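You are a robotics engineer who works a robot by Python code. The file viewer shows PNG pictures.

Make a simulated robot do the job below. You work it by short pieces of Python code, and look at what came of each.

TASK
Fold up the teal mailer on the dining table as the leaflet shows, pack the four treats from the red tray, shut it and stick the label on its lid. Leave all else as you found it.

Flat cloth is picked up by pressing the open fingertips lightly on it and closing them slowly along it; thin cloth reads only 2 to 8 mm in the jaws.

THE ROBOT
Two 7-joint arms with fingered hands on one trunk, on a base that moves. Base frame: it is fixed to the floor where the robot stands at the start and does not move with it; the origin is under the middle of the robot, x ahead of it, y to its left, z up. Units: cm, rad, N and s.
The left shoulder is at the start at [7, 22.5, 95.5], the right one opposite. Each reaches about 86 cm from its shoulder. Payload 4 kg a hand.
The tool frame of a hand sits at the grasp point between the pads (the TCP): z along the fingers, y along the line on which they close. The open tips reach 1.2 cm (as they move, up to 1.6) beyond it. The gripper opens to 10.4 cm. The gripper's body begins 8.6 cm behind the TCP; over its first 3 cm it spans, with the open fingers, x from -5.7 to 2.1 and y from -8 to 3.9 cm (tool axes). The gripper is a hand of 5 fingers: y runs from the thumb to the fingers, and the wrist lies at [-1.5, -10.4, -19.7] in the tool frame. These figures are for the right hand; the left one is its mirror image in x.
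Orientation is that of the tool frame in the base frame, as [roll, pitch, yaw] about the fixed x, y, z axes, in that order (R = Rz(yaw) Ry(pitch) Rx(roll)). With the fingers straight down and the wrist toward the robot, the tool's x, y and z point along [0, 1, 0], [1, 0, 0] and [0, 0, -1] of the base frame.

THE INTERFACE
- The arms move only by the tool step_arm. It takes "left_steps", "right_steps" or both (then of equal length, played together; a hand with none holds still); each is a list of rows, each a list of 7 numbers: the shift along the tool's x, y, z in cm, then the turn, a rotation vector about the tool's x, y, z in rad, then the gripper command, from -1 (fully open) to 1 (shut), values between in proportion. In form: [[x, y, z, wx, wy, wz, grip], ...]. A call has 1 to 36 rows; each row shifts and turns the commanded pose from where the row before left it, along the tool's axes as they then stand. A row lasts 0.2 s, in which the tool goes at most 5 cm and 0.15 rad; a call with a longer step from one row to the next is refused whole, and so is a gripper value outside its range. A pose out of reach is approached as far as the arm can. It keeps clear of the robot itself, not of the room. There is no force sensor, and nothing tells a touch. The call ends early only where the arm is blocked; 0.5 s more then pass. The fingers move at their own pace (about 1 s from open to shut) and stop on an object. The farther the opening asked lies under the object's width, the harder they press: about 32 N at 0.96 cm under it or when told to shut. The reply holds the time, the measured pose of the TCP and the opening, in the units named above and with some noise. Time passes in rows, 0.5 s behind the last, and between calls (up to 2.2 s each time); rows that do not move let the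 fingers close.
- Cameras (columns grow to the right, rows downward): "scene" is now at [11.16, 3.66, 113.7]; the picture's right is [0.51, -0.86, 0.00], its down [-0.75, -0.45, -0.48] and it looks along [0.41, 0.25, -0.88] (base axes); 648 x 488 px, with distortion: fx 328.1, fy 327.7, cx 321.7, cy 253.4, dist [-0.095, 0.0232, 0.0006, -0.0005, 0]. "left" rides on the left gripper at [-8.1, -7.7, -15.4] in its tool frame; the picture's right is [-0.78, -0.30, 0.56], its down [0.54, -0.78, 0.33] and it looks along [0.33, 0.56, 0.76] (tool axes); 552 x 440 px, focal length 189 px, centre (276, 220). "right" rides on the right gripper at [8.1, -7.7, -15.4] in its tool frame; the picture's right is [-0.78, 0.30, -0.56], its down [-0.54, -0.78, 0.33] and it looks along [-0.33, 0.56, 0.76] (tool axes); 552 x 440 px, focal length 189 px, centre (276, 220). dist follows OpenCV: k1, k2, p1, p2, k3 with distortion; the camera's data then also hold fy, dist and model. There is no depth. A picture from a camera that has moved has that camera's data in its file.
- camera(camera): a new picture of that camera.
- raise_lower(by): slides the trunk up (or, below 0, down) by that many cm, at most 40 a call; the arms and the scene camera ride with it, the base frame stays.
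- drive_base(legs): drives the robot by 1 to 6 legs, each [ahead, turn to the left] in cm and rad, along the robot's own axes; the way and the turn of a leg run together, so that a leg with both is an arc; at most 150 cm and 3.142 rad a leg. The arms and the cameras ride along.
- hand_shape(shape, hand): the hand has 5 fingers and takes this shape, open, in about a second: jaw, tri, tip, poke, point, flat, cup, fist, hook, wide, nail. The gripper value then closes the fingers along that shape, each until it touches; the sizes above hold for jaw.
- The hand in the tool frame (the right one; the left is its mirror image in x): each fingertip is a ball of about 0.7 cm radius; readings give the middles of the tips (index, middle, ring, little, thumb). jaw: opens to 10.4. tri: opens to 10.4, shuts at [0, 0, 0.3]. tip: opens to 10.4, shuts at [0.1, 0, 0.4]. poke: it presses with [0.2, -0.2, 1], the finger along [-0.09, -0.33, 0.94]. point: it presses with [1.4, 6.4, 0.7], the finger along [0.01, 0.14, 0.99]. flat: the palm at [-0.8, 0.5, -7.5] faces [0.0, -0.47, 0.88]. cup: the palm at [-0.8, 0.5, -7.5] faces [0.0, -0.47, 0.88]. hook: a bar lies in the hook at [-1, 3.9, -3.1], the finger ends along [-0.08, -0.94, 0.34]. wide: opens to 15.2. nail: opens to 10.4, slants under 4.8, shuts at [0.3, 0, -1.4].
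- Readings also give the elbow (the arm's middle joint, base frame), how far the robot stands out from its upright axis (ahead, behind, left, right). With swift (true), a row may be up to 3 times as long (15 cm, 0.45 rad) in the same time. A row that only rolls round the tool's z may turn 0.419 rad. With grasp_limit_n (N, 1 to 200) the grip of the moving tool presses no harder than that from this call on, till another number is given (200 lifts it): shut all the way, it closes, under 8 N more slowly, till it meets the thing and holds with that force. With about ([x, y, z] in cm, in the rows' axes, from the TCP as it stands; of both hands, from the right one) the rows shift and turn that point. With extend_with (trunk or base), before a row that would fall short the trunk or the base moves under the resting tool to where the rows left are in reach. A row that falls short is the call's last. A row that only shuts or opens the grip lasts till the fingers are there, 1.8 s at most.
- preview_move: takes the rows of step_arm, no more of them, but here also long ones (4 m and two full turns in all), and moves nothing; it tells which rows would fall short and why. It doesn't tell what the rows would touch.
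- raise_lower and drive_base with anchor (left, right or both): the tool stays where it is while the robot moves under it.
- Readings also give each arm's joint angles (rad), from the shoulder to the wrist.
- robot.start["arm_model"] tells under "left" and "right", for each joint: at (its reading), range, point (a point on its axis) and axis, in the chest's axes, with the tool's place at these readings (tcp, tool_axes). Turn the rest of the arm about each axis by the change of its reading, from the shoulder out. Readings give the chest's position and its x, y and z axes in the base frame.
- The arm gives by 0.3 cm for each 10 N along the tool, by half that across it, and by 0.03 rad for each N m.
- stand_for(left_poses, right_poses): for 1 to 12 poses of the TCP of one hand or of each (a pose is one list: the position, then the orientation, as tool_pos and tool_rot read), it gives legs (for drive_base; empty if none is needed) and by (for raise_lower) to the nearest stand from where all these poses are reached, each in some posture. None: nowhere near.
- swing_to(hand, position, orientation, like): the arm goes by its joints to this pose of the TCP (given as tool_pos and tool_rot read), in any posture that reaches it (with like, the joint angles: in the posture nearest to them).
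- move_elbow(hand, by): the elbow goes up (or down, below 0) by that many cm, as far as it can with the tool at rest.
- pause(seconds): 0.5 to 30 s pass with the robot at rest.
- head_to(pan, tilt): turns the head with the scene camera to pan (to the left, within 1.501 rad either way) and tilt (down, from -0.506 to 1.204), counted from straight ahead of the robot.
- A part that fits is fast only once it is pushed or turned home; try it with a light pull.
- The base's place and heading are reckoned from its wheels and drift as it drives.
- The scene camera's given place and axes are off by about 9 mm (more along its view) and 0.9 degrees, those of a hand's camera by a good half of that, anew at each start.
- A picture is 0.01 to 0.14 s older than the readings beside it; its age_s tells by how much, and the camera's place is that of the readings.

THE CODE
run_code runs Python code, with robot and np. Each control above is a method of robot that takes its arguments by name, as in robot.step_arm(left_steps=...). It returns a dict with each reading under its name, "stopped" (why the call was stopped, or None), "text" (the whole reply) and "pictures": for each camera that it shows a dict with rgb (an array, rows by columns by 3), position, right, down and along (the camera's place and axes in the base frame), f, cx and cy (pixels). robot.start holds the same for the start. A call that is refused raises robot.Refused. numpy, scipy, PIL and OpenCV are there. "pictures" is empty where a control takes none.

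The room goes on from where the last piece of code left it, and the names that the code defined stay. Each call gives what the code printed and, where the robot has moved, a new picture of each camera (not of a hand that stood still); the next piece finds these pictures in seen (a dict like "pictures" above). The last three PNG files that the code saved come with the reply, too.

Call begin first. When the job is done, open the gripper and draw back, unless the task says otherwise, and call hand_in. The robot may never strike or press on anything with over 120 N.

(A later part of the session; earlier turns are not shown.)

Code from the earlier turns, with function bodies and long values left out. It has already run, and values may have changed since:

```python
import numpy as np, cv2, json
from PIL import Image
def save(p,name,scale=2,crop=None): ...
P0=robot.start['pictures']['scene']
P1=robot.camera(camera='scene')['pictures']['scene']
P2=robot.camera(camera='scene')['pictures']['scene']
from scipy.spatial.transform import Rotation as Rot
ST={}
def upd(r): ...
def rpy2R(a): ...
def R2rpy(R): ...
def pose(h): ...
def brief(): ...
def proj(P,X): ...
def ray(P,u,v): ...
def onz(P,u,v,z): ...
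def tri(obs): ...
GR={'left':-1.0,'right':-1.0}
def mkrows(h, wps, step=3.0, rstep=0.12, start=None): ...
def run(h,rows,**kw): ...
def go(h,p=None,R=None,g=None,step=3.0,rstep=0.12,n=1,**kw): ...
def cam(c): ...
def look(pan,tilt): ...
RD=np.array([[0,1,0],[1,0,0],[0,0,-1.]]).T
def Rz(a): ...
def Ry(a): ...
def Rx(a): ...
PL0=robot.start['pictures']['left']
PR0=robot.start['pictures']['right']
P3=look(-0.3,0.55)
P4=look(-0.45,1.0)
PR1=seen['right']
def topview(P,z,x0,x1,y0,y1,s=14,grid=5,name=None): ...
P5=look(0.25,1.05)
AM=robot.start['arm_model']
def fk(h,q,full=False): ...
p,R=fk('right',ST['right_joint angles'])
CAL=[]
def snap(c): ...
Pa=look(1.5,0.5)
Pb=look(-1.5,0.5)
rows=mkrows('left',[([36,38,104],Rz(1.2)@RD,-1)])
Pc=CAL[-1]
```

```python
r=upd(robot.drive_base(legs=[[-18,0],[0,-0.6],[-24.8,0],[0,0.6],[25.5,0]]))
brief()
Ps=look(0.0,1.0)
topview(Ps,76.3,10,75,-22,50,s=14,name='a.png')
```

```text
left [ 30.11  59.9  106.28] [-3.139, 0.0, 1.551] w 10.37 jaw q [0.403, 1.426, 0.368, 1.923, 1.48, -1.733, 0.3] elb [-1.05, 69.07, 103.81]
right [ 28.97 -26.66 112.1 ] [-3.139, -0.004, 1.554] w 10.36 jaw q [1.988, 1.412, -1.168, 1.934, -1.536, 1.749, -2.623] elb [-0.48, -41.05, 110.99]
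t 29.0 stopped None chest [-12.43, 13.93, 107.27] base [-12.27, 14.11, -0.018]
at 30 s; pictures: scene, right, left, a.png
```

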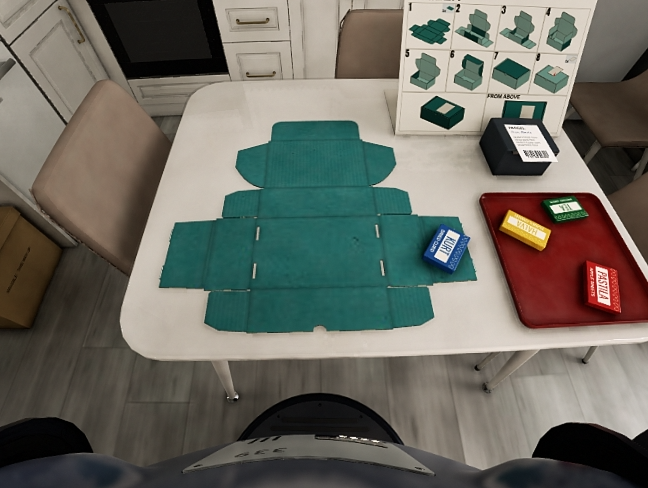

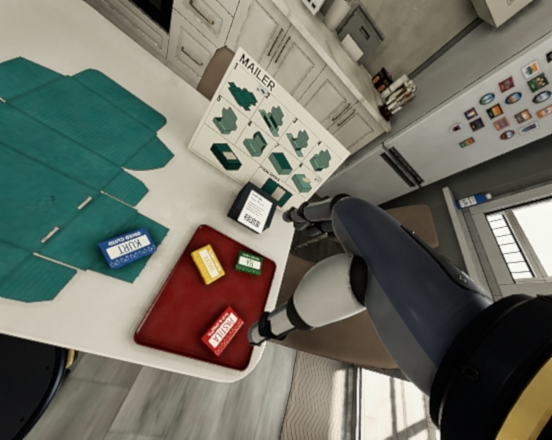

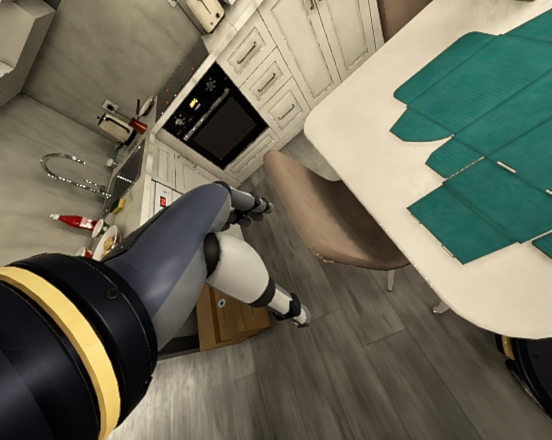

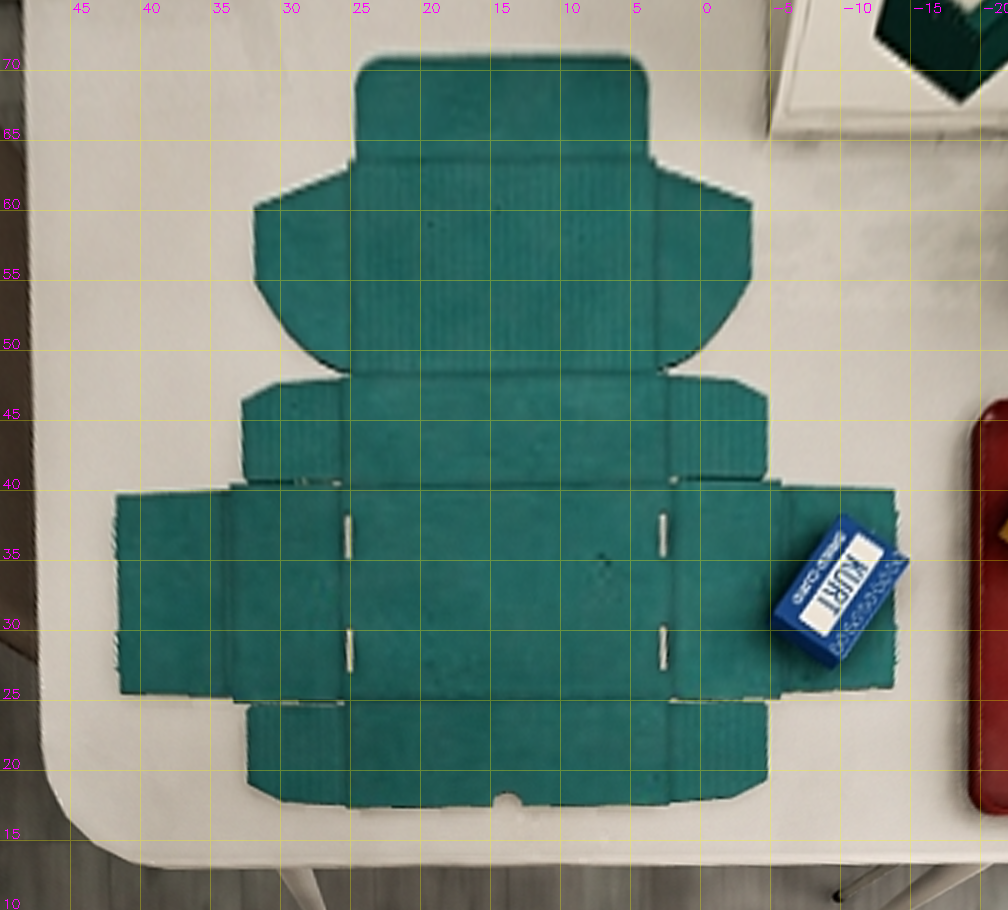

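```python
CAL=[]
Ps['name']='scene';CAL.append(Ps)
for pt in [(-0.45,0.8),(0.3,1.15),(-0.2,0.6)]:
    look(*pt);CAL.append(snap('scene'))
look(0,0.95)
Rposes=[([30,-16,98],RD),([44,-22,94],Rz(-0.1)@RD),([50,-24,94],Ry(-0.35)@RD),([42,-6,92],Rz(0.7)@RD),([28,4,90],Rz(0.6)@RD),([24,-8,90],Rz(0.1)@Ry(-0.3)@RD),([28,-22,98],Rz(0.5)@RD)]
for p,R in Rposes:
    go('right',p,R,step=4)
    if ST['stopped']: break
    CAL.append(snap('right'));print(np.array(ST['right_tool_pos']),ST['right_joint angles'])
def sheet(Ps,name,cols=3,scale=1):
    ims=[cv2.resize(P['rgb'],None,fx=scale,fy=scale,interpolation=cv2.INTER_CUBIC) for P in Ps]
    H=max(i.shape[0] for i in ims);W=max(i.shape[1] for i in ims)
    n=len(ims);rows=(n+cols-1)//cols
    out=np.zeros((H*rows,W*cols,3),np.uint8)
    for k,i in enumerate(ims): out[(k//cols)*H:(k//cols)*H+i.shape[0],(k%cols)*W:(k%cols)*W+i.shape[1]]=i
    Image.fromarray(out).save(name)
sheet(CAL[4:10],'a.png')
```

```text
[ 29.88 -15.98  97.99] [1.709, 1.398, -1.307, 2.34, -1.794, 1.449, -2.215]
[ 44.07 -22.28  94.07] [1.569, 1.189, -1.377, 1.827, -1.955, 1.274, -2.391]
[ 50.02 -23.8   93.91] [1.436, 1.248, -1.374, 1.808, -2.211, 0.826, -2.379]
[41.88 -5.87 91.85] [1.524, 0.997, -1.398, 1.871, -1.669, 1.066, -2.96]
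[28.45  4.01 90.02] [1.517, 0.906, -1.447, 2.398, -2.047, 1.244, -2.206]
[27.24  1.11 90.03] [1.491, 1.021, -1.438, 2.508, -2.152, 1.265, -2.089]
[ 28.06 -19.41  97.44] [1.571, 1.609, -1.241, 2.227, -1.454, 1.185, -3.011]
at 46 s; pictures: scene, right, a.png
```

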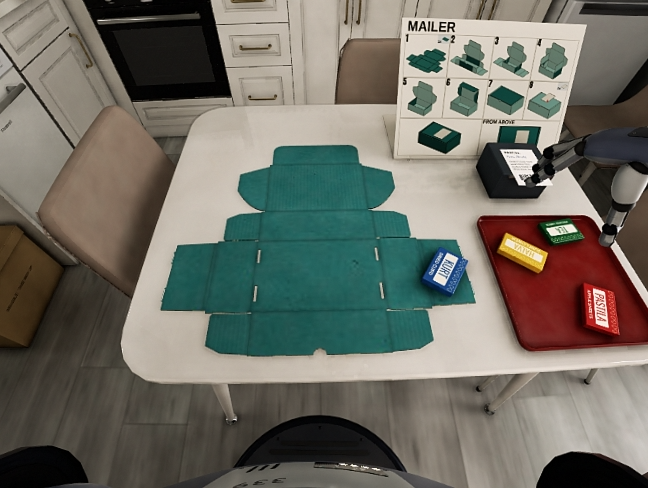

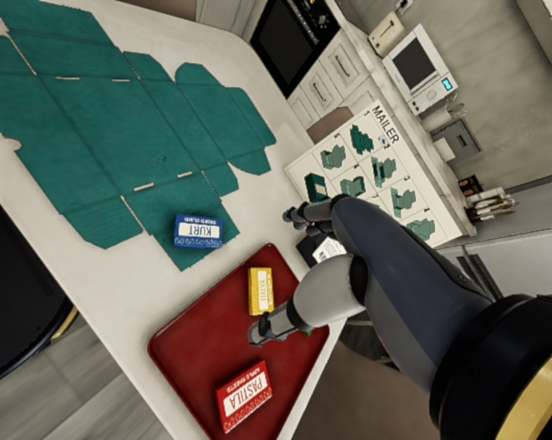

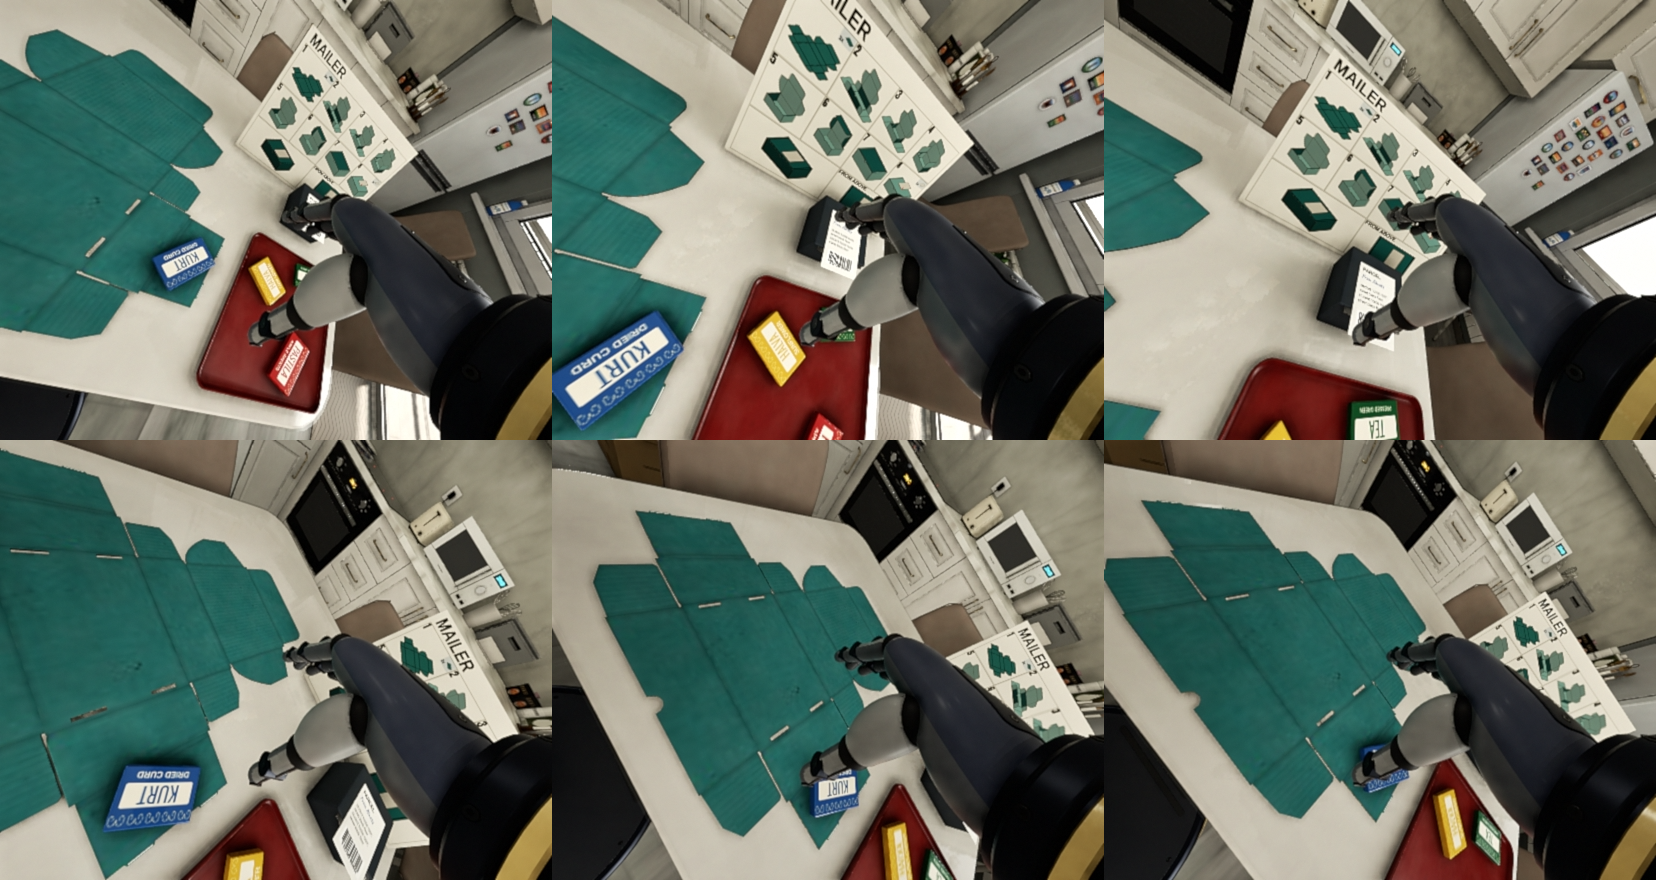

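```python
def go(h,p=None,R=None,g=None,step=3.0,rstep=0.12,n=1,quiet=False,**kw):
    g=GR[h] if g is None else g
    p0,R0=pose(h)
    p=p0 if p is None else np.array(p,float);R=R0 if R is None else R
    r=run(h,mkrows(h,[(p,R,g,n)],step,rstep),**kw)
    return chk(h,p,R,r,quiet)
def chk(h,p,R,r,quiet=False):
    p1,R1=pose(h);e=p1-p;er=np.linalg.norm(Rot.from_matrix(R.T@R1).as_rotvec())
    bad=np.linalg.norm(e)>0.5 or er>0.05
    if bad and not quiet:
        print('OFF',h,'target',p,'err',e,round(er,3))
        print('  ',[l for l in r['text'].split('\n') if not l.startswith(('left_','right_','time_s','trunk t','robot x','stands','chest','head'))])
    return not bad
def chestT():
    return np.array(ST['chest position']),np.array(ST['chest axes']).T
def ik(h,p,R,q0,it=80,chest=None):
    c,C=chestT() if chest is None else chest
    p=C.T@(np.array(p)-c);R=C.T@R
    rg=np.array(AM[h]['range']);q=np.array(q0,float)
    for i in range(it):
        pp,RR,pts,axs=fk(h,q,True)
        e=np.r_[(p-pp)/20,Rot.from_matrix(R@RR.T).as_rotvec()]
        if np.linalg.norm(e)<1e-4: break
        J=np.vstack([np.cross(axs,pp-pts).T/20,axs.T])
        for k in range(3):
            dq=J.T@np.linalg.solve(J@J.T+1e-3*np.eye(6),e)
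            hit=((q+dq<rg[:,0]+.03)&(dq<0))|((q+dq>rg[:,1]-.03)&(dq>0))
            hit&=((q<rg[:,0]+.04)|(q>rg[:,1]-.04))
            if not hit.any(): break
            J[:,hit]=0
        m=np.abs(dq).max()
        if m>0.3: dq*=0.3/m
        q=np.clip(q+dq,rg[:,0]+.03,rg[:,1]-.03)
    return q,np.linalg.norm(e)
print(fk('left',[1.5,1.2,-1.3,1.9,1.2,-1.2,0.7]),fk('right',[1.5,1.2,-1.3,1.9,1.2,-1.2,0.7]))
Lposes=[([32,46,98],RD),([46,44,94],Rz(0.1)@RD),([44,34,92],Rz(-0.7)@RD),([30,26,91],Rz(-0.5)@RD),([36,14,92],Rz(-0.2)@RD),([44,22,97],Rz(-0.6)@RD),([32,44,100],Rz(-0.4)@RD)]
n0=len(CAL)
for p,R in Lposes:
    ok=go('left',p,R,step=4)
    CAL.append(snap('left'));print(np.array(ST['left_tool_pos']),ST['left_joint angles'])
    if not ok: break
sheet(CAL[n0:n0+6],'a.png')
```

```text
(array([ 56.65,  31.89, -13.19]), array([[ 0.05,  1.  ,  0.05],
       [ 1.  , -0.05, -0.03],
       [-0.03,  0.06, -1.  ]])) (array([ 56.67, -31.91, -13.19]), array([[-0.05,  1.  ,  0.05],
       [ 1.  ,  0.05,  0.03],
       [ 0.03,  0.06, -1.  ]]))
[31.97 46.14 97.98] [-0.03, 1.901, 0.243, 2.274, 1.463, -1.07, 0.895]
[46.35 43.85 94.16] [-0.654, 2.327, 0.497, 1.836, 1.487, -0.738, 1.068]
[43.81 33.91 92.02] [-0.883, 2.274, 0.768, 1.824, 1.894, -0.606, 0.073]
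[29.83 26.22 90.84] [-0.684, 2.377, 0.696, 2.407, 1.14, -0.693, 1.299]
OFF left target [36. 14. 92.] err [-1.9   3.72 -0.31] 0.091
   ['left hand out of reach, approached as far as the arm can: row 3 (row 3: joint 1, 2 at its end (1 is at the shoulder); short by 0.9 cm and 0.017 rad)', "left joints allow a turn about the tool's z of: [1.571, 0.0]"]
[34.1  17.72 91.69] [-1.155, 2.56, 1.269, 2.178, 1.166, -1.176, 1.456]
at 53 s; pictures: scene, left, a.png
```

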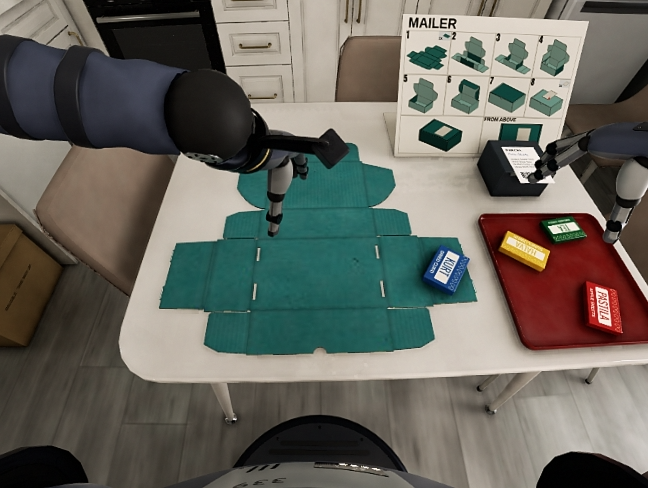

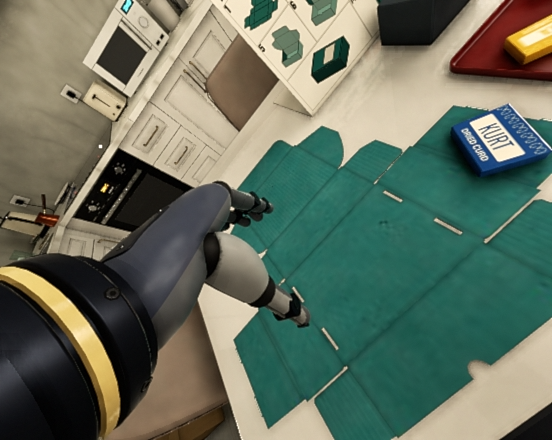

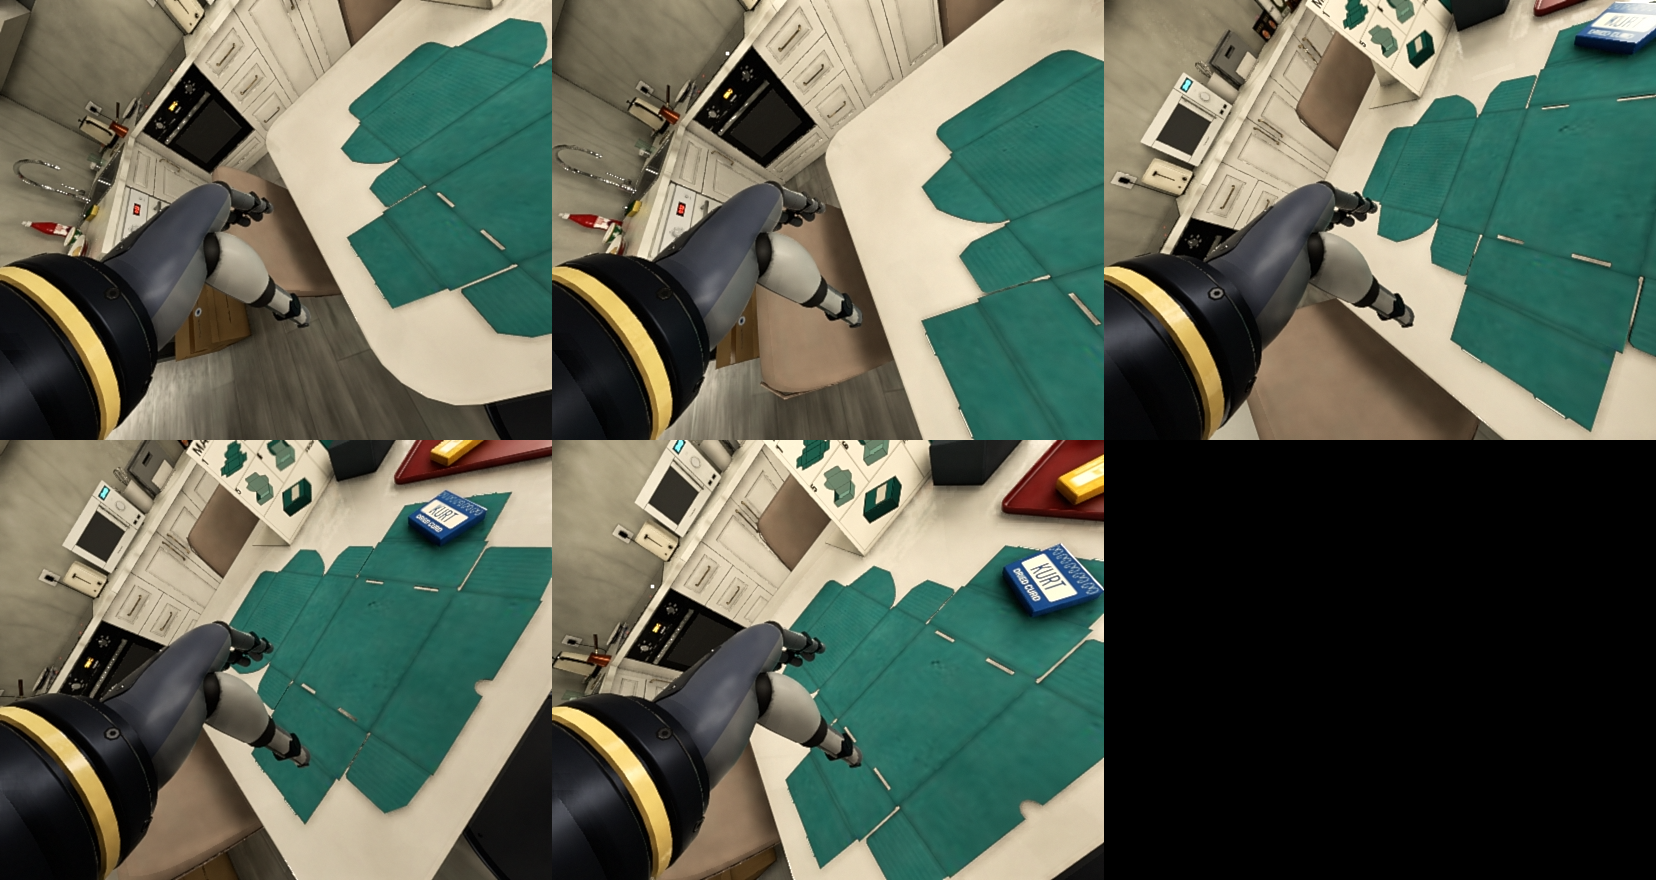

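```python
go('left',[36,44,108],RD,step=4)
go('right',[34,-16,108],RD,step=4)
QN=[1.5,1.2,-1.3,1.9,1.2,-1.2,0.7]
def swing(h,p,R,like=None):
    kw={} if like is None else dict(like=[float(x) for x in like])
    try:
        r=upd(robot.swing_to(hand=h,position=[float(x) for x in p],orientation=[float(x) for x in R2rpy(R)],**kw))
        if r['stopped']: print('STOPPED',r['stopped'])
        return True
    except robot.Refused as e:
        print('REFUSED',e);return False
for h,p in (('left',[38,44,104]),('right',[38,-16,104])):
    q,e=ik(h,p,RD,QN);print(q,e)
    swing(h,p,RD,q)
brief()
```

```text
[ 1.72  1.2  -1.19  2.01  1.37 -1.57  0.79] 2.079182227698147e-05
[ 1.7   1.15 -1.21  2.01  1.35 -1.54  0.8 ] 1.0096989760810631e-05
left [ 38.    43.98 103.9 ] [-3.141, -0.004, 1.571] w 10.37 jaw q [1.571, 1.192, -1.054, 2.032, 1.319, -1.597, 0.789] elb [8.9, 66.15, 109.52]
right [ 38.05 -15.97 103.97] [3.139, 0.001, 1.567] w 10.37 jaw q [1.614, 1.145, -1.117, 2.011, 1.318, -1.571, 0.798] elb [8.71, -38.14, 110.2]
t 66.7 stopped None chest [-12.58, 13.9, 108.67] base [-12.28, 14.11, -0.018]
at 67 s; pictures: scene, right, left
```

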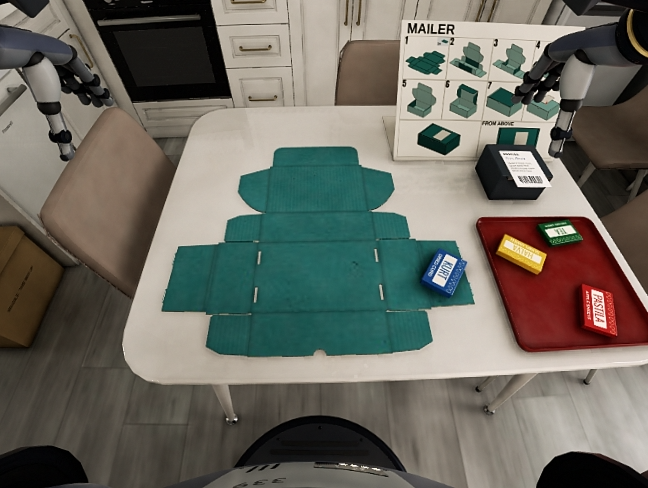

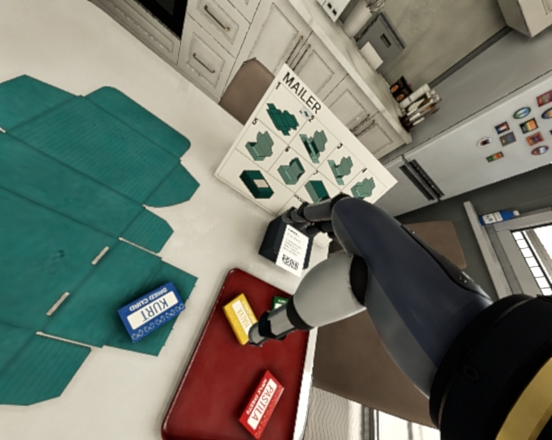

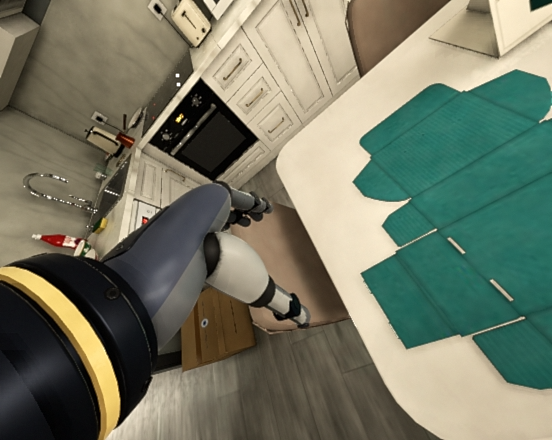

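```python
for c in('left','right','scene'): CAL.append(snap(c))
from scipy.optimize import least_squares
def patch(P,c,half,s=16):
    t=np.arange(-int(half*s),int(half*s)+1)/s
    Y,X=np.meshgrid(c[1]-t,c[0]-t)
    pts=np.stack([X.ravel(),Y.ravel(),np.full(X.size,c[2])],1)
    if ((pts-P['position'])@P['along']).min()<3: return None
    uv=proj(P,pts).astype(np.float32)
    H,W=P['rgb'].shape[:2]
    if uv[:,0].min()<0 or uv[:,1].min()<0 or uv[:,0].max()>W-1 or uv[:,1].max()>H-1: return None
    return cv2.remap(P['rgb'][:,:,0].astype(np.float32),uv[:,0].reshape(X.shape),uv[:,1].reshape(X.shape),cv2.INTER_CUBIC)
def px(u,v): return np.array([75-v/14,50-u/14,76.3])
feat=dict(wLf=px(116,495),wLn=px(120,692),eLn_hinge=px(247,704),eLn_c=px(249,787),notch=px(507,797),eRn_c=px(767,783),eRn_h=px(768,703),wRn=px(893,688),wRf=px(894,491),eRf=px(767,397),lidRh=px(668,373),lidR1=px(751,203),lidRs=px(652,160),tuckR=px(642,64),tuckL=px(363,64),lidLs=px(353,160),lidL1=px(254,206),lidLh=px(340,373),eLf=px(243,402),eLfh=px(245,482),sLf=px(348,536),sLn=px(349,650),sRf=px(663,535),sRn=px(663,648))
def match(P,ref,c,half=1.9,srch=1.6,s=16):
    big=patch(P,c,half+srch,s)
    if big is None: return None
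    m=cv2.matchTemplate(big,ref,cv2.TM_CCOEFF_NORMED)
    _,mx,_,(j,i)=cv2.minMaxLoc(m)
    if mx<0.8 or min(i,j)<1 or max(i,j)>m.shape[0]-2: return None
    di=0.5*(m[i-1,j]-m[i+1,j])/(m[i-1,j]-2*m[i,j]+m[i+1,j]);dj=0.5*(m[i,j-1]-m[i,j+1])/(m[i,j-1]-2*m[i,j]+m[i,j+1])
    o=(m.shape[0]-1)/2
    return proj(P,c-np.array([(i+di-o)/s,(j+dj-o)/s,0]))[0],mx
names=list(feat);obs=[]
for k,nm in enumerate(names):
    ref=patch(Ps,feat[nm],1.9)
    for ci,P in enumerate(CAL):
        m=match(P,ref,feat[nm])
        if m is not None: obs.append((ci,k,*m[0]))
obs=np.array(obs);print(len(obs),np.bincount(obs[:,0].astype(int)),np.bincount(obs[:,1].astype(int)))
def corr(P,d):
    M=np.array([P['right'],P['down'],P['along']]).T
    U,_,Vt=np.linalg.svd(M);M=U@Vt
    M2=M@Rot.from_rotvec(d[3:6]).as_matrix()
    Q=dict(P);Q['position']=np.array(P['position'])+M@d[:3];Q['right'],Q['down'],Q['along']=M2.T
    return Q
cn=['scene','left','right']
def resid(x):
    D=x[:18].reshape(3,6);X=x[18:].reshape(-1,3);out=np.zeros((len(obs),2))
    for ci,P in enumerate(CAL):
        sel=obs[:,0]==ci
        if sel.any(): out[sel]=proj(corr(P,D[cn.index(P['name'])]),X[obs[sel,1].astype(int)])-obs[sel,2:]
    pr=np.r_[D[0,:3]/0.6,D[0,3:]/0.01,D[1:,:3].ravel()/0.35,D[1:,3:].ravel()/0.006]
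    return np.r_[out.ravel()/0.6,pr]
x0=np.r_[np.zeros(18),np.array([feat[n] for n in names]).ravel()]
sol=least_squares(resid,x0,loss='soft_l1')
D=sol.x[:18].reshape(3,6);print(np.round(D[:,:3],2),np.round(np.degrees(D[:,3:]),2))
rr=resid(sol.x)[:-18].reshape(-1,2)*0.6;print('rms',np.sqrt((rr**2).mean()),np.median(np.abs(rr)))
for n,X in zip(names,sol.x[18:].reshape(-1,3)): print(n,X)
```

```text
162 [24 22 24 19  0  0  0  1  2  3  0  6  4  8 11  6  7  1 24] [ 9  6  7  4  6  6  8  7  8  6  6  5  5  5  5  6  5  8  7  9 10  9  8  7]
[[ 0.75 -0.08 -0.51]
 [-0.23  0.4  -0.33]
 [-0.27 -0.72  0.43]] [[-1.31 -0.3  -0.37]
 [ 0.55 -0.02  0.12]
 [ 0.26  0.15  0.21]]
rms 0.40390073222231554 0.07579125520402387
wLf [38.55 41.77 75.21]
wLn [24.56 41.58 75.05]
eLn_hinge [23.73 32.31 75.08]
eLn_c [17.73 32.17 75.09]
notch [17.08 13.23 75.21]
eRn_c [18.24 -5.7  75.31]
eRn_h [24.06 -5.74 75.13]
wRn [ 25.22 -14.75  75.21]
wRf [ 39.17 -14.47  75.39]
eRf [45.76 -5.2  75.35]
lidRh [47.76  1.85 74.9 ]
lidR1 [59.36 -3.86 75.31]
lidRs [62.29  3.24 75.29]
tuckR [69.22  4.04 75.13]
tuckL [68.9  23.92 75.26]
lidLs [62.12 24.63 75.35]
lidL1 [58.98 31.71 75.29]
lidLh [47.49 25.59 75.09]
eLf [45.3  32.6  75.12]
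eLfh [39.57 32.45 75.14]
sLf [35.94 24.98 75.01]
sLn [27.7  24.89 75.06]
sRf [36.14  2.07 75.11]
sRn [28.02  1.97 75.11]
at 67 s; pictures: none, as the robot has not moved
```

```python
for it in range(2):
    D=sol.x[:18].reshape(3,6);XX=sol.x[18:].reshape(-1,3).copy();XX[:,2]=np.median(XX[:,2])
    obs=[]
    for k,nm in enumerate(names):
        ref=patch(corr(Ps,D[0]),XX[k],1.7)
        for ci,P in enumerate(CAL):
            m=match(corr(P,D[cn.index(P['name'])]),ref,XX[k],half=1.7,srch=1.2)
            if m is not None: obs.append((ci,k,*m[0]))
    obs=np.array(obs);print(len(obs),np.bincount(obs[:,0].astype(int)))
    sol=least_squares(resid,np.r_[D.ravel(),XX.ravel()],loss='soft_l1')
    D=sol.x[:18].reshape(3,6);print(np.round(D[:,:3],2),np.round(np.degrees(D[:,3:]),2))
    rr=resid(sol.x)[:-18].reshape(-1,2)*0.6;print('rms',np.sqrt((rr**2).mean()),np.median(np.abs(rr)))
for n,X in zip(names,sol.x[18:].reshape(-1,3)): print(n,X)
for ci in range(len(CAL)):
    s=obs[:,0]==ci
    if s.any(): print(ci,CAL[ci]['name'],s.sum(),rr[s].mean(0),rr[s].std(0))
```

```text
304 [24 22 24 19 14  6  3 16 18 20 19 14  7 15 19 14 13 13 24]
[[ 0.66 -0.18 -0.47]
 [-0.24  0.32 -0.34]
 [-0.42 -1.01  0.17]] [[-1.43 -0.17 -0.37]
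 [ 0.48  0.12  0.21]
 [-0.24  0.71  0.39]]
rms 0.3611401376249742 0.1519109429977732
303 [24 22 24 19 14  6  3 16 18 20 19 14  7 14 19 14 13 13 24]
[[ 0.65 -0.19 -0.47]
 [-0.23  0.33 -0.33]
 [-0.44 -1.    0.18]] [[-1.44 -0.17 -0.37]
 [ 0.49  0.1   0.19]
 [-0.23  0.73  0.4 ]]
rms 0.36177705404701915 0.15664187764230064
wLf [38.46 41.76 75.09]
wLn [24.62 41.54 75.07]
eLn_hinge [23.71 32.27 75.13]
eLn_c [17.68 32.11 75.21]
notch [16.96 13.17 75.26]
eRn_c [18.07 -5.57 75.39]
eRn_h [23.91 -5.7  75.24]
wRn [ 25.03 -14.53  75.37]
wRf [ 38.89 -14.35  75.3 ]
eRf [45.46 -5.15 75.26]
lidRh [47.53  2.07 75.28]
lidR1 [59.02 -3.88 75.25]
lidRs [62.09  3.12 75.15]
tuckR [69.04  3.99 75.2 ]
tuckL [68.99 23.8  75.06]
lidLs [62.24 24.54 75.  ]
lidL1 [59.14 31.65 75.04]
lidLh [47.75 25.38 75.02]
eLf [45.21 32.56 75.12]
eLfh [39.46 32.42 75.1 ]
sLf [36.16 25.03 75.02]
sLn [27.76 24.95 75.09]
sRf [36.31  2.   75.06]
sRn [28.04  1.94 75.17]
0 scene 24 [-0.01 -0.02] [0.17 0.15]
1 scene 22 [-0.03 -0.01] [0.27 0.16]
2 scene 24 [0.05 0.05] [0.25 0.17]
3 scene 19 [0.07 0.01] [0.18 0.15]
4 right 14 [-0.09 -0.  ] [0.26 0.41]
5 right 6 [-0.21 -0.05] [0.2  0.46]
6 right 3 [-0.15  0.16] [0.02 0.03]
7 right 16 [-0.11 -0.13] [0.25 0.36]
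8 right 18 [ 0.13 -0.37] [0.63 0.45]
9 right 20 [-0.24 -0.05] [0.21 0.27]
10 right 19 [0.46 0.75] [0.19 0.16]
11 left 14 [-0.06  0.06] [0.14 0.14]
12 left 7 [0.65 0.09] [0.23 0.35]
13 left 14 [-0.2 -0.3] [0.37 0.41]
14 left 19 [0.08 0.05] [0.4  0.54]
15 left 14 [-0.18  0.23] [0.39 0.34]
16 left 13 [-0.03  0.05] [0.2  0.26]
17 right 13 [ 0.24 -0.12] [0.19 0.35]
18 scene 24 [-0.02 -0.02] [0.17 0.16]
at 67 s; pictures: none, as the robot has not moved
```

```python
DC={c:D[i].copy() for i,c in enumerate(cn)}
def fix(P,c): 
    Q=corr(P,DC[c]);Q['name']=c;return Q
def cam(c):
    r=robot.camera(camera=c);P=fix(r['pictures'][c],c)
    if c!='scene': P['tool']=pose(c)
    return P
CC=[fix(P,P['name']) for P in CAL]
ims=[topview(CC[i],77.4,24,42,-19,-1,s=28,grid=2) for i in (0,4,7,15)]
Image.fromarray(np.vstack([np.hstack(ims[:2]),np.hstack(ims[2:])])).save('a.png')
topview(CC[4],75.2,14,50,-50,-14,s=28,grid=2,name='b.png');
```

```text
at 67 s; pictures: a.png, b.png
```

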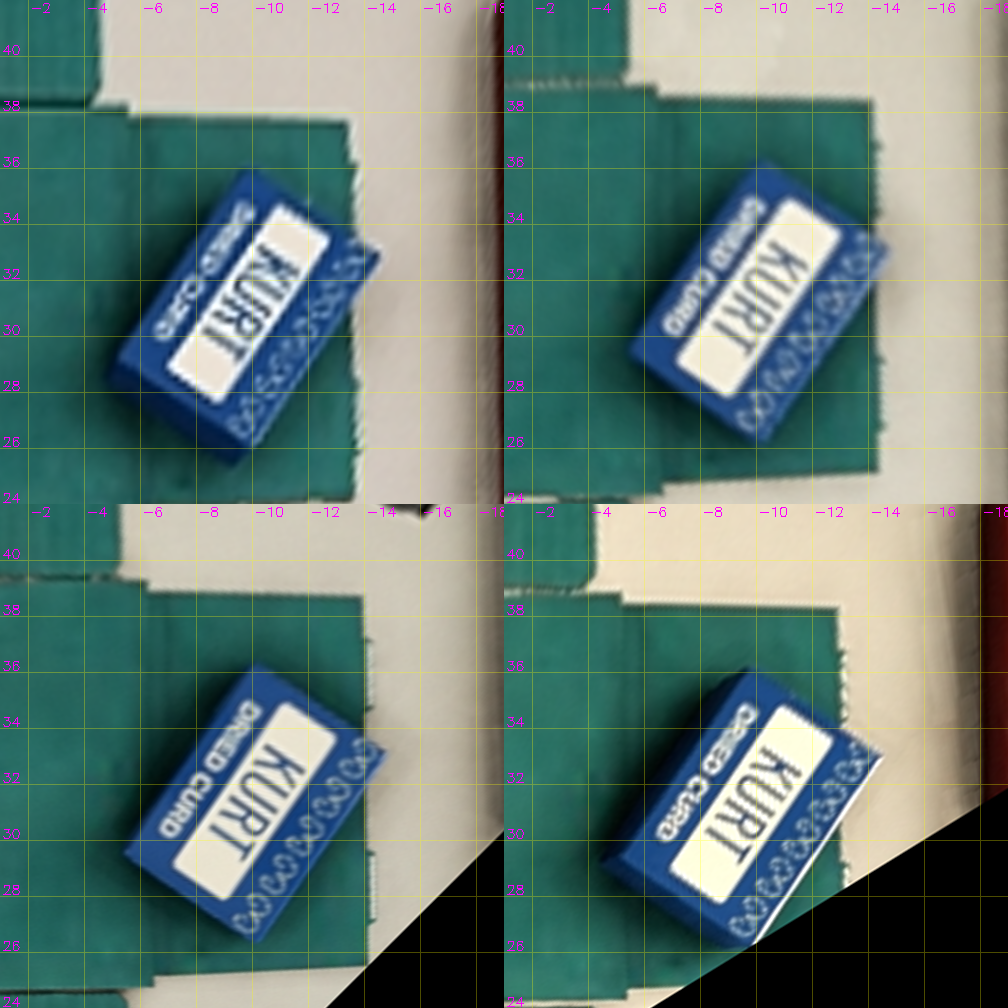

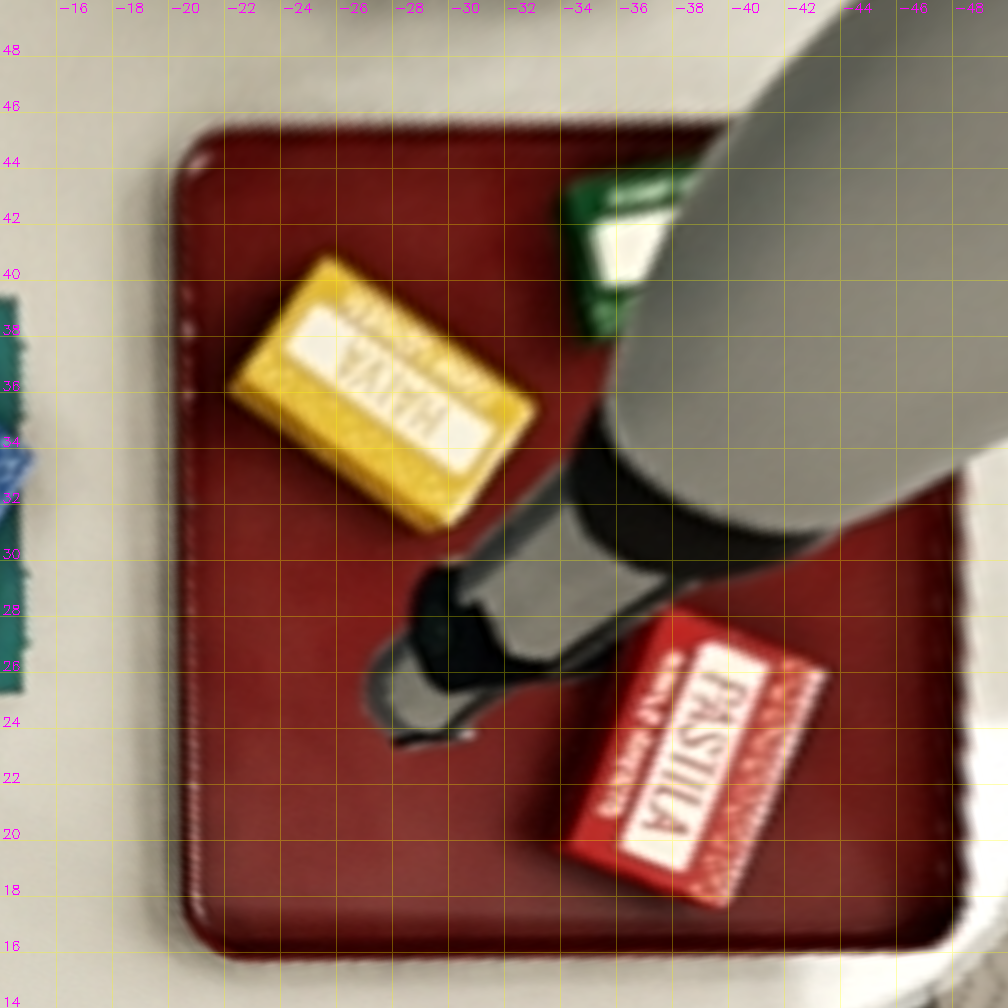

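```python
def gw(w): return float(np.clip(1-2*w/10.4,-1,1))
Rk=Rz(0.96)@RD
go('right',[31.3,-10.1,88],Rk,gw(8.0))
go('right',[31.3,-10.1,80.5],Rk,gw(8.0),step=2)
brief();print(ST['right_fingertips'])
def tips(h):
    p,R=pose(h);return p+np.array(ST[h+'_fingertips'])@R.T
print(tips('right'))
def mark(P,pts,col=(255,0,255),r=2,im=None,scale=1):
    im=np.ascontiguousarray(P['rgb'].copy()) if im is None else im
    for u,v in proj(P,pts): cv2.circle(im,(int(round((u+.5)*scale-.5)),int(round((v+.5)*scale-.5))),r,col,-1)
    return im
def zoom(P,c,half,name=None,size=900,pts=None):
    u,v=proj(P,c)[0];d=(np.array(c)-P['position'])@P['along'];hp=half*P['f']/d;s=size/(2*hp)
    M=np.array([[s,0,size/2-s*u],[0,s,size/2-s*v]])
    im=cv2.warpAffine(P['rgb'],M,(size,size),flags=cv2.INTER_CUBIC)
    if pts is not None:
        for a in proj(P,pts): 
            b=M@np.r_[a,1];cv2.circle(im,(int(b[0]),int(b[1])),3,(255,0,255),-1)
    if name: Image.fromarray(im).save(name)
    return im
S=cam('scene');Rr=cam('right')
Image.fromarray(np.hstack([zoom(S,[31,-10,80],12,size=700,pts=tips('right')),zoom(Rr,[31,-10,80],12,size=700,pts=tips('right'))])).save('a.png')
```

```text
left [ 38.01  44.04 104.  ] [-3.141, -0.004, 1.571] w 10.37 jaw q [1.58, 1.182, -1.04, 2.019, 1.326, -1.618, 0.782] elb [9.38, 65.91, 109.03]
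right [ 30.88 -10.32  80.55] [-3.138, -0.006, 2.533] w 8.05 jaw q [1.11, 1.304, -1.306, 2.115, 1.524, -0.85, -0.236] elb [3.32, -39.82, 103.62]
t 70.4 stopped None chest [-12.62, 14.0, 107.91] base [-12.28, 14.11, -0.018]
[[0.62, 4.68, 0.39], [-1.02, 4.65, 0.38], [-2.71, 4.82, 0.03], [-4.3, 4.83, -1.51], [0.01, -4.88, 0.24]]
[[ 33.04  -6.13  80.15]
 [ 34.37  -7.09  80.15]
 [ 35.86  -7.91  80.49]
 [ 37.18  -8.82  82.02]
 [ 28.08 -14.32  80.33]]
at 70 s; pictures: scene, right, a.png
```

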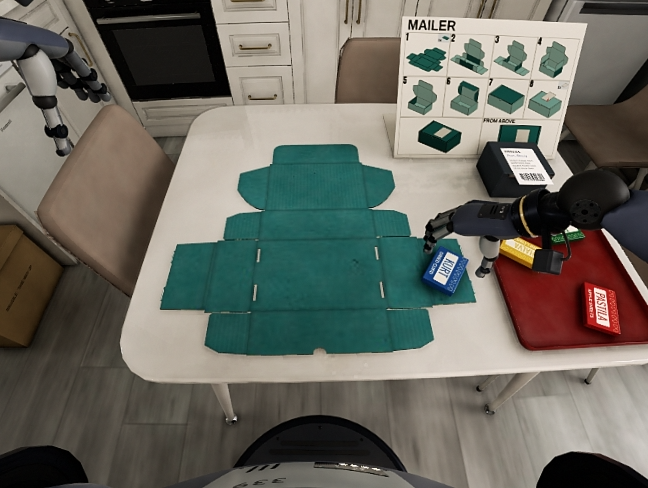

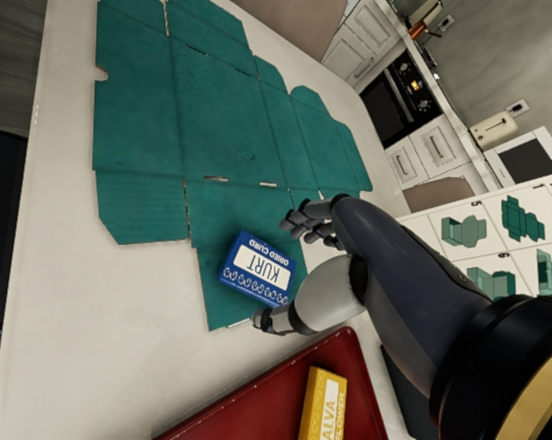

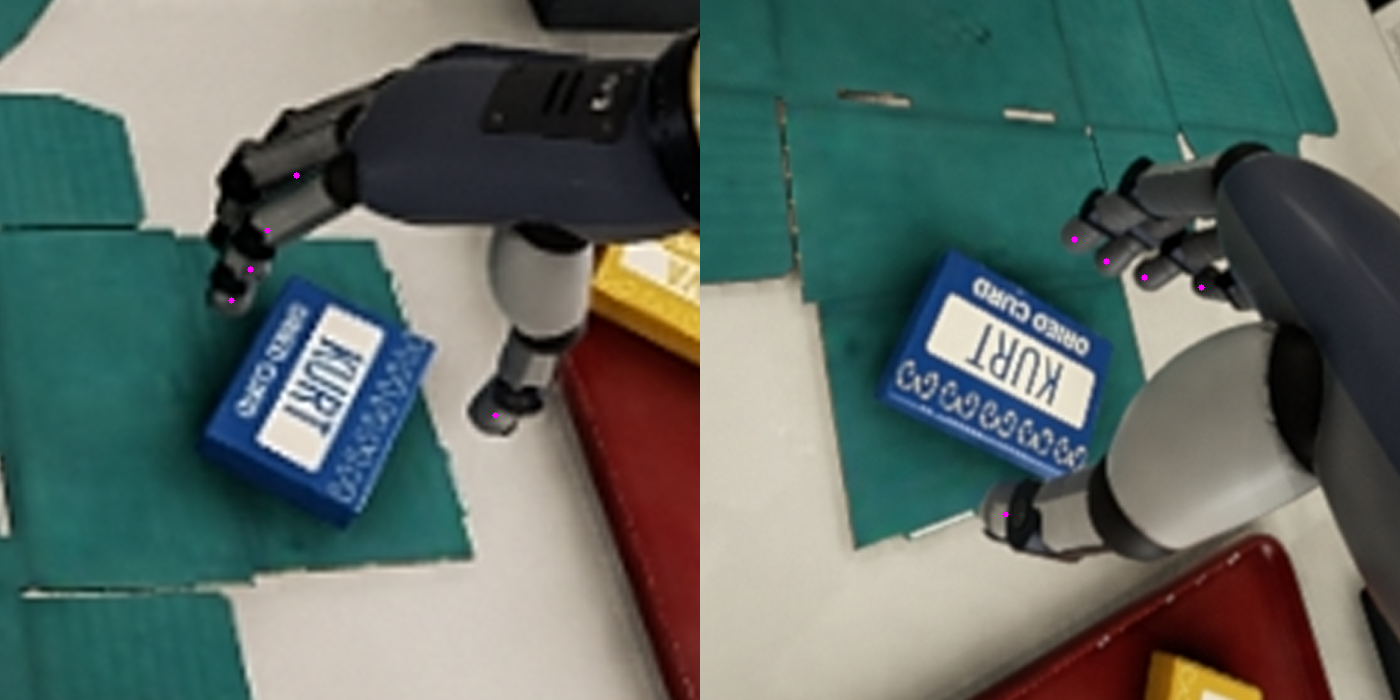

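```python
upd(robot.pause(seconds=1));print(pose('right')[0])
for i in range(3):
    run('right',[[0,0,0,0,0,0,GR['right']]]);print('zero',pose('right')[0],ST['chest position'])
for i in range(2):
    go('right',[31.3,-10.1,80.5],Rk);print('go',pose('right')[0],R2rpy(pose('right')[1]),ST['chest position'])
```

```text
[ 31.01 -10.22  80.77]
zero [ 31.01 -10.22  80.77] [-12.61, 14.0, 107.91]
zero [ 31.01 -10.22  80.76] [-12.61, 14.0, 107.91]
zero [ 31.01 -10.22  80.76] [-12.61, 14.0, 107.91]
go [ 31.3  -10.13  80.31] [-3.14  0.    2.52] [-12.59, 14.0, 107.91]
go [ 31.28 -10.17  80.59] [-3.14 -0.    2.53] [-12.6, 14.0, 107.91]
at 73 s; pictures: scene, right
```

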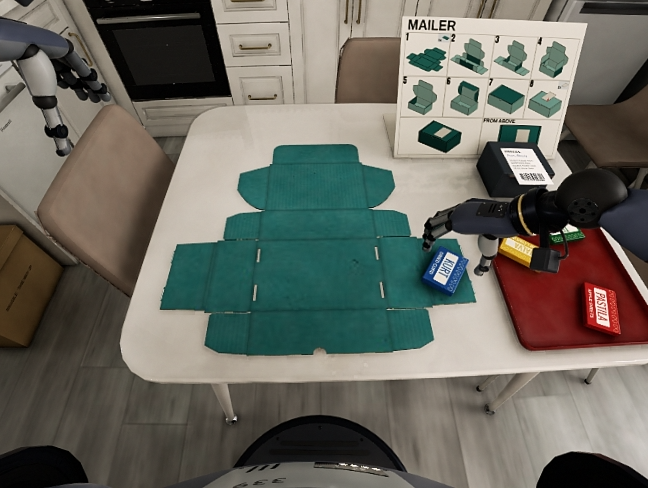

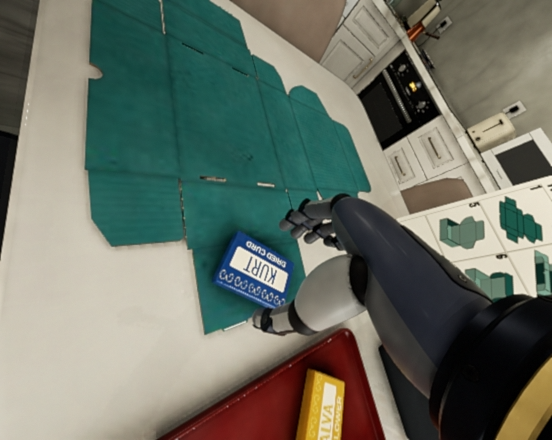

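```python
CMD={}
def sync(*hs,t=1.0):
    upd(robot.pause(seconds=t))
    for h in (hs or ('left','right')): CMD[h]=pose(h)
def info(r): return [l for l in r['text'].split('\n') if not l.startswith(('left_','right_','time_s','trunk t','robot x','stands','chest','head'))]
def adv(h,rows):
    p,R=CMD[h];p=p.copy();R=R.copy()
    for r in rows:
        p=p+R@np.array(r[:3]);R=R@Rot.from_rotvec(r[3:6]).as_matrix()
    CMD[h]=(p,R);GR[h]=rows[-1][6]
class Halt(Exception): pass
def run2(L=None,R=None,**kw):
    n=len(L if L is not None else R)
    for i in range(0,n,36):
        a={}
        if L is not None: a['left_steps']=L[i:i+36]
        if R is not None: a['right_steps']=R[i:i+36]
        r=upd(robot.step_arm(**a,**kw))
        for h in('left','right'):
            if h+'_steps' in a: adv(h,a[h+'_steps'])
        inf=info(r)
        if r['stopped'] or any(('reach' in l or 'short' in l) for l in inf):
            print('STOP/SHORT',r['stopped'],inf)
            sync(*[h for h in('left','right') if h+'_steps' in a],t=0.6);brief()
            raise Halt()
        elif inf: print(inf)
    return r
def path(h,wps,step=3.0,rstep=0.12,**kw):
    wps=[(w[0],w[1],GR[h] if (len(w)<3 or w[2] is None) else w[2],*w[3:]) for w in wps]
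    rows=mkrows(h,wps,step,rstep,start=CMD[h])
    return run2(**{'L' if h=='left' else 'R':rows},**kw)
def go(h,p=None,R=None,g=None,step=3.0,rstep=0.12,n=1,**kw):
    return path(h,[(p,R,g,n)],step,rstep,**kw)
def rel(h,d,**kw): return go(h,CMD[h][0]+np.array(d,float),**kw)
def err(h):
    p,R=pose(h);return np.r_[p-CMD[h][0],Rot.from_matrix(R@CMD[h][1].T).as_rotvec()*57.3]
def swing(h,p,R,like=None):
    kw={} if like is None else dict(like=[float(x) for x in like])
    r=upd(robot.swing_to(hand=h,position=[float(x) for x in p],orientation=[float(x) for x in R2rpy(R)],**kw))
    sync(h,t=0.7)
    if r['stopped']: print('STOPPED',r['stopped']);raise Halt()
sync()
go('right',[30.7,-9.7,76.6],Rk,step=1.5);print(err('right'))
go('right',g=1.0,grasp_limit_n=12);print(ST['right_gripper_width'],err('right'),tips('right'))
rel('right',[0,0,6],step=1.5);print(ST['right_gripper_width'])
```

```text
["right joints allow a turn about the tool's z of: [2.618, -3.142]"]
[0.02 0.19 0.06 0.09 0.07 0.13]
["right joints allow a turn about the tool's z of: [2.618, -3.142]"]
5.36 [ 0.03  0.2   0.05  0.15 -0.04  0.07] [[ 32.1   -6.45  76.25]
 [ 33.58  -7.45  76.22]
 [ 34.95  -8.37  76.56]
 [ 35.95  -9.57  77.82]
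 [ 28.61 -12.55  76.28]]
["right joints allow a turn about the tool's z of: [2.618, -3.142]"]
5.35
at 78 s; pictures: scene, right
```

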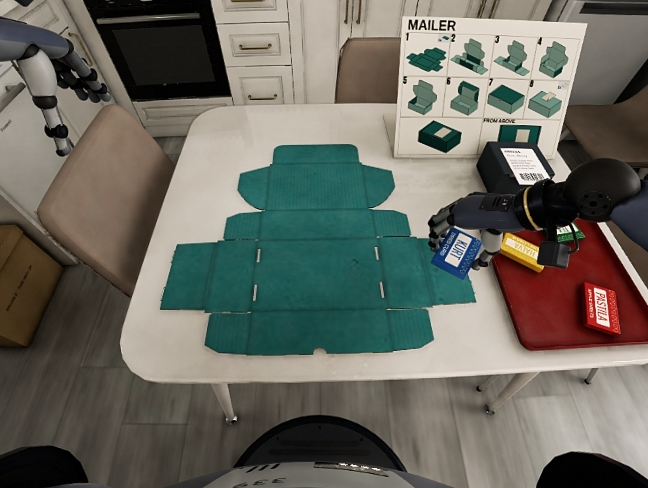

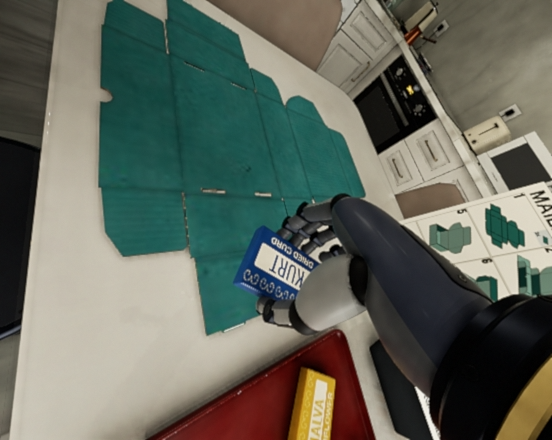

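```python
def info(r): return [l for l in r['text'].split('\n') if not l.startswith(('left_','right_','time_s','trunk t','robot x','stands','chest','head')) and 'joints allow' not in l]
Rp=Rz(0.5)@RD
go('right',[23.8,-26.5,82.6],Rp)
go('right',[23.8,-26.5,77.3],step=1.5);print(err('right'))
for z in (77.0,76.8):
    go('right',[23.8,-26.5,z]);upd(robot.pause(seconds=0.5));print(z,err('right'),tips('right')[:,2])
go('right',g=gw(7.2))
rel('right',[0,0,10],step=2)
brief()
```

```text
[ 0.13  0.15 -0.15 -0.07  0.    0.41]
77.0 [ 0.07 -0.06  0.   -0.07  0.    0.41] [76.59 76.56 77.01 78.17 76.64]
76.8 [ 0.24  0.01 -0.16 -0.07  0.    0.41] [76.23 76.2  76.65 77.81 76.28]
left [ 38.02  44.04 103.99] [-3.141, -0.004, 1.571] w 10.37 jaw q [1.585, 1.178, -1.037, 2.016, 1.33, -1.623, 0.78] elb [9.5, 65.97, 108.84]
right [ 23.95 -26.33  86.69] [-3.141, 0.001, 2.078] w 7.22 jaw q [1.105, 1.894, -1.25, 2.211, 1.775, -0.757, -0.269] elb [-13.84, -40.25, 112.07]
t 86.1 stopped None chest [-12.47, 13.91, 107.67] base [-12.28, 14.11, -0.018]
at 86 s; pictures: scene, right
```

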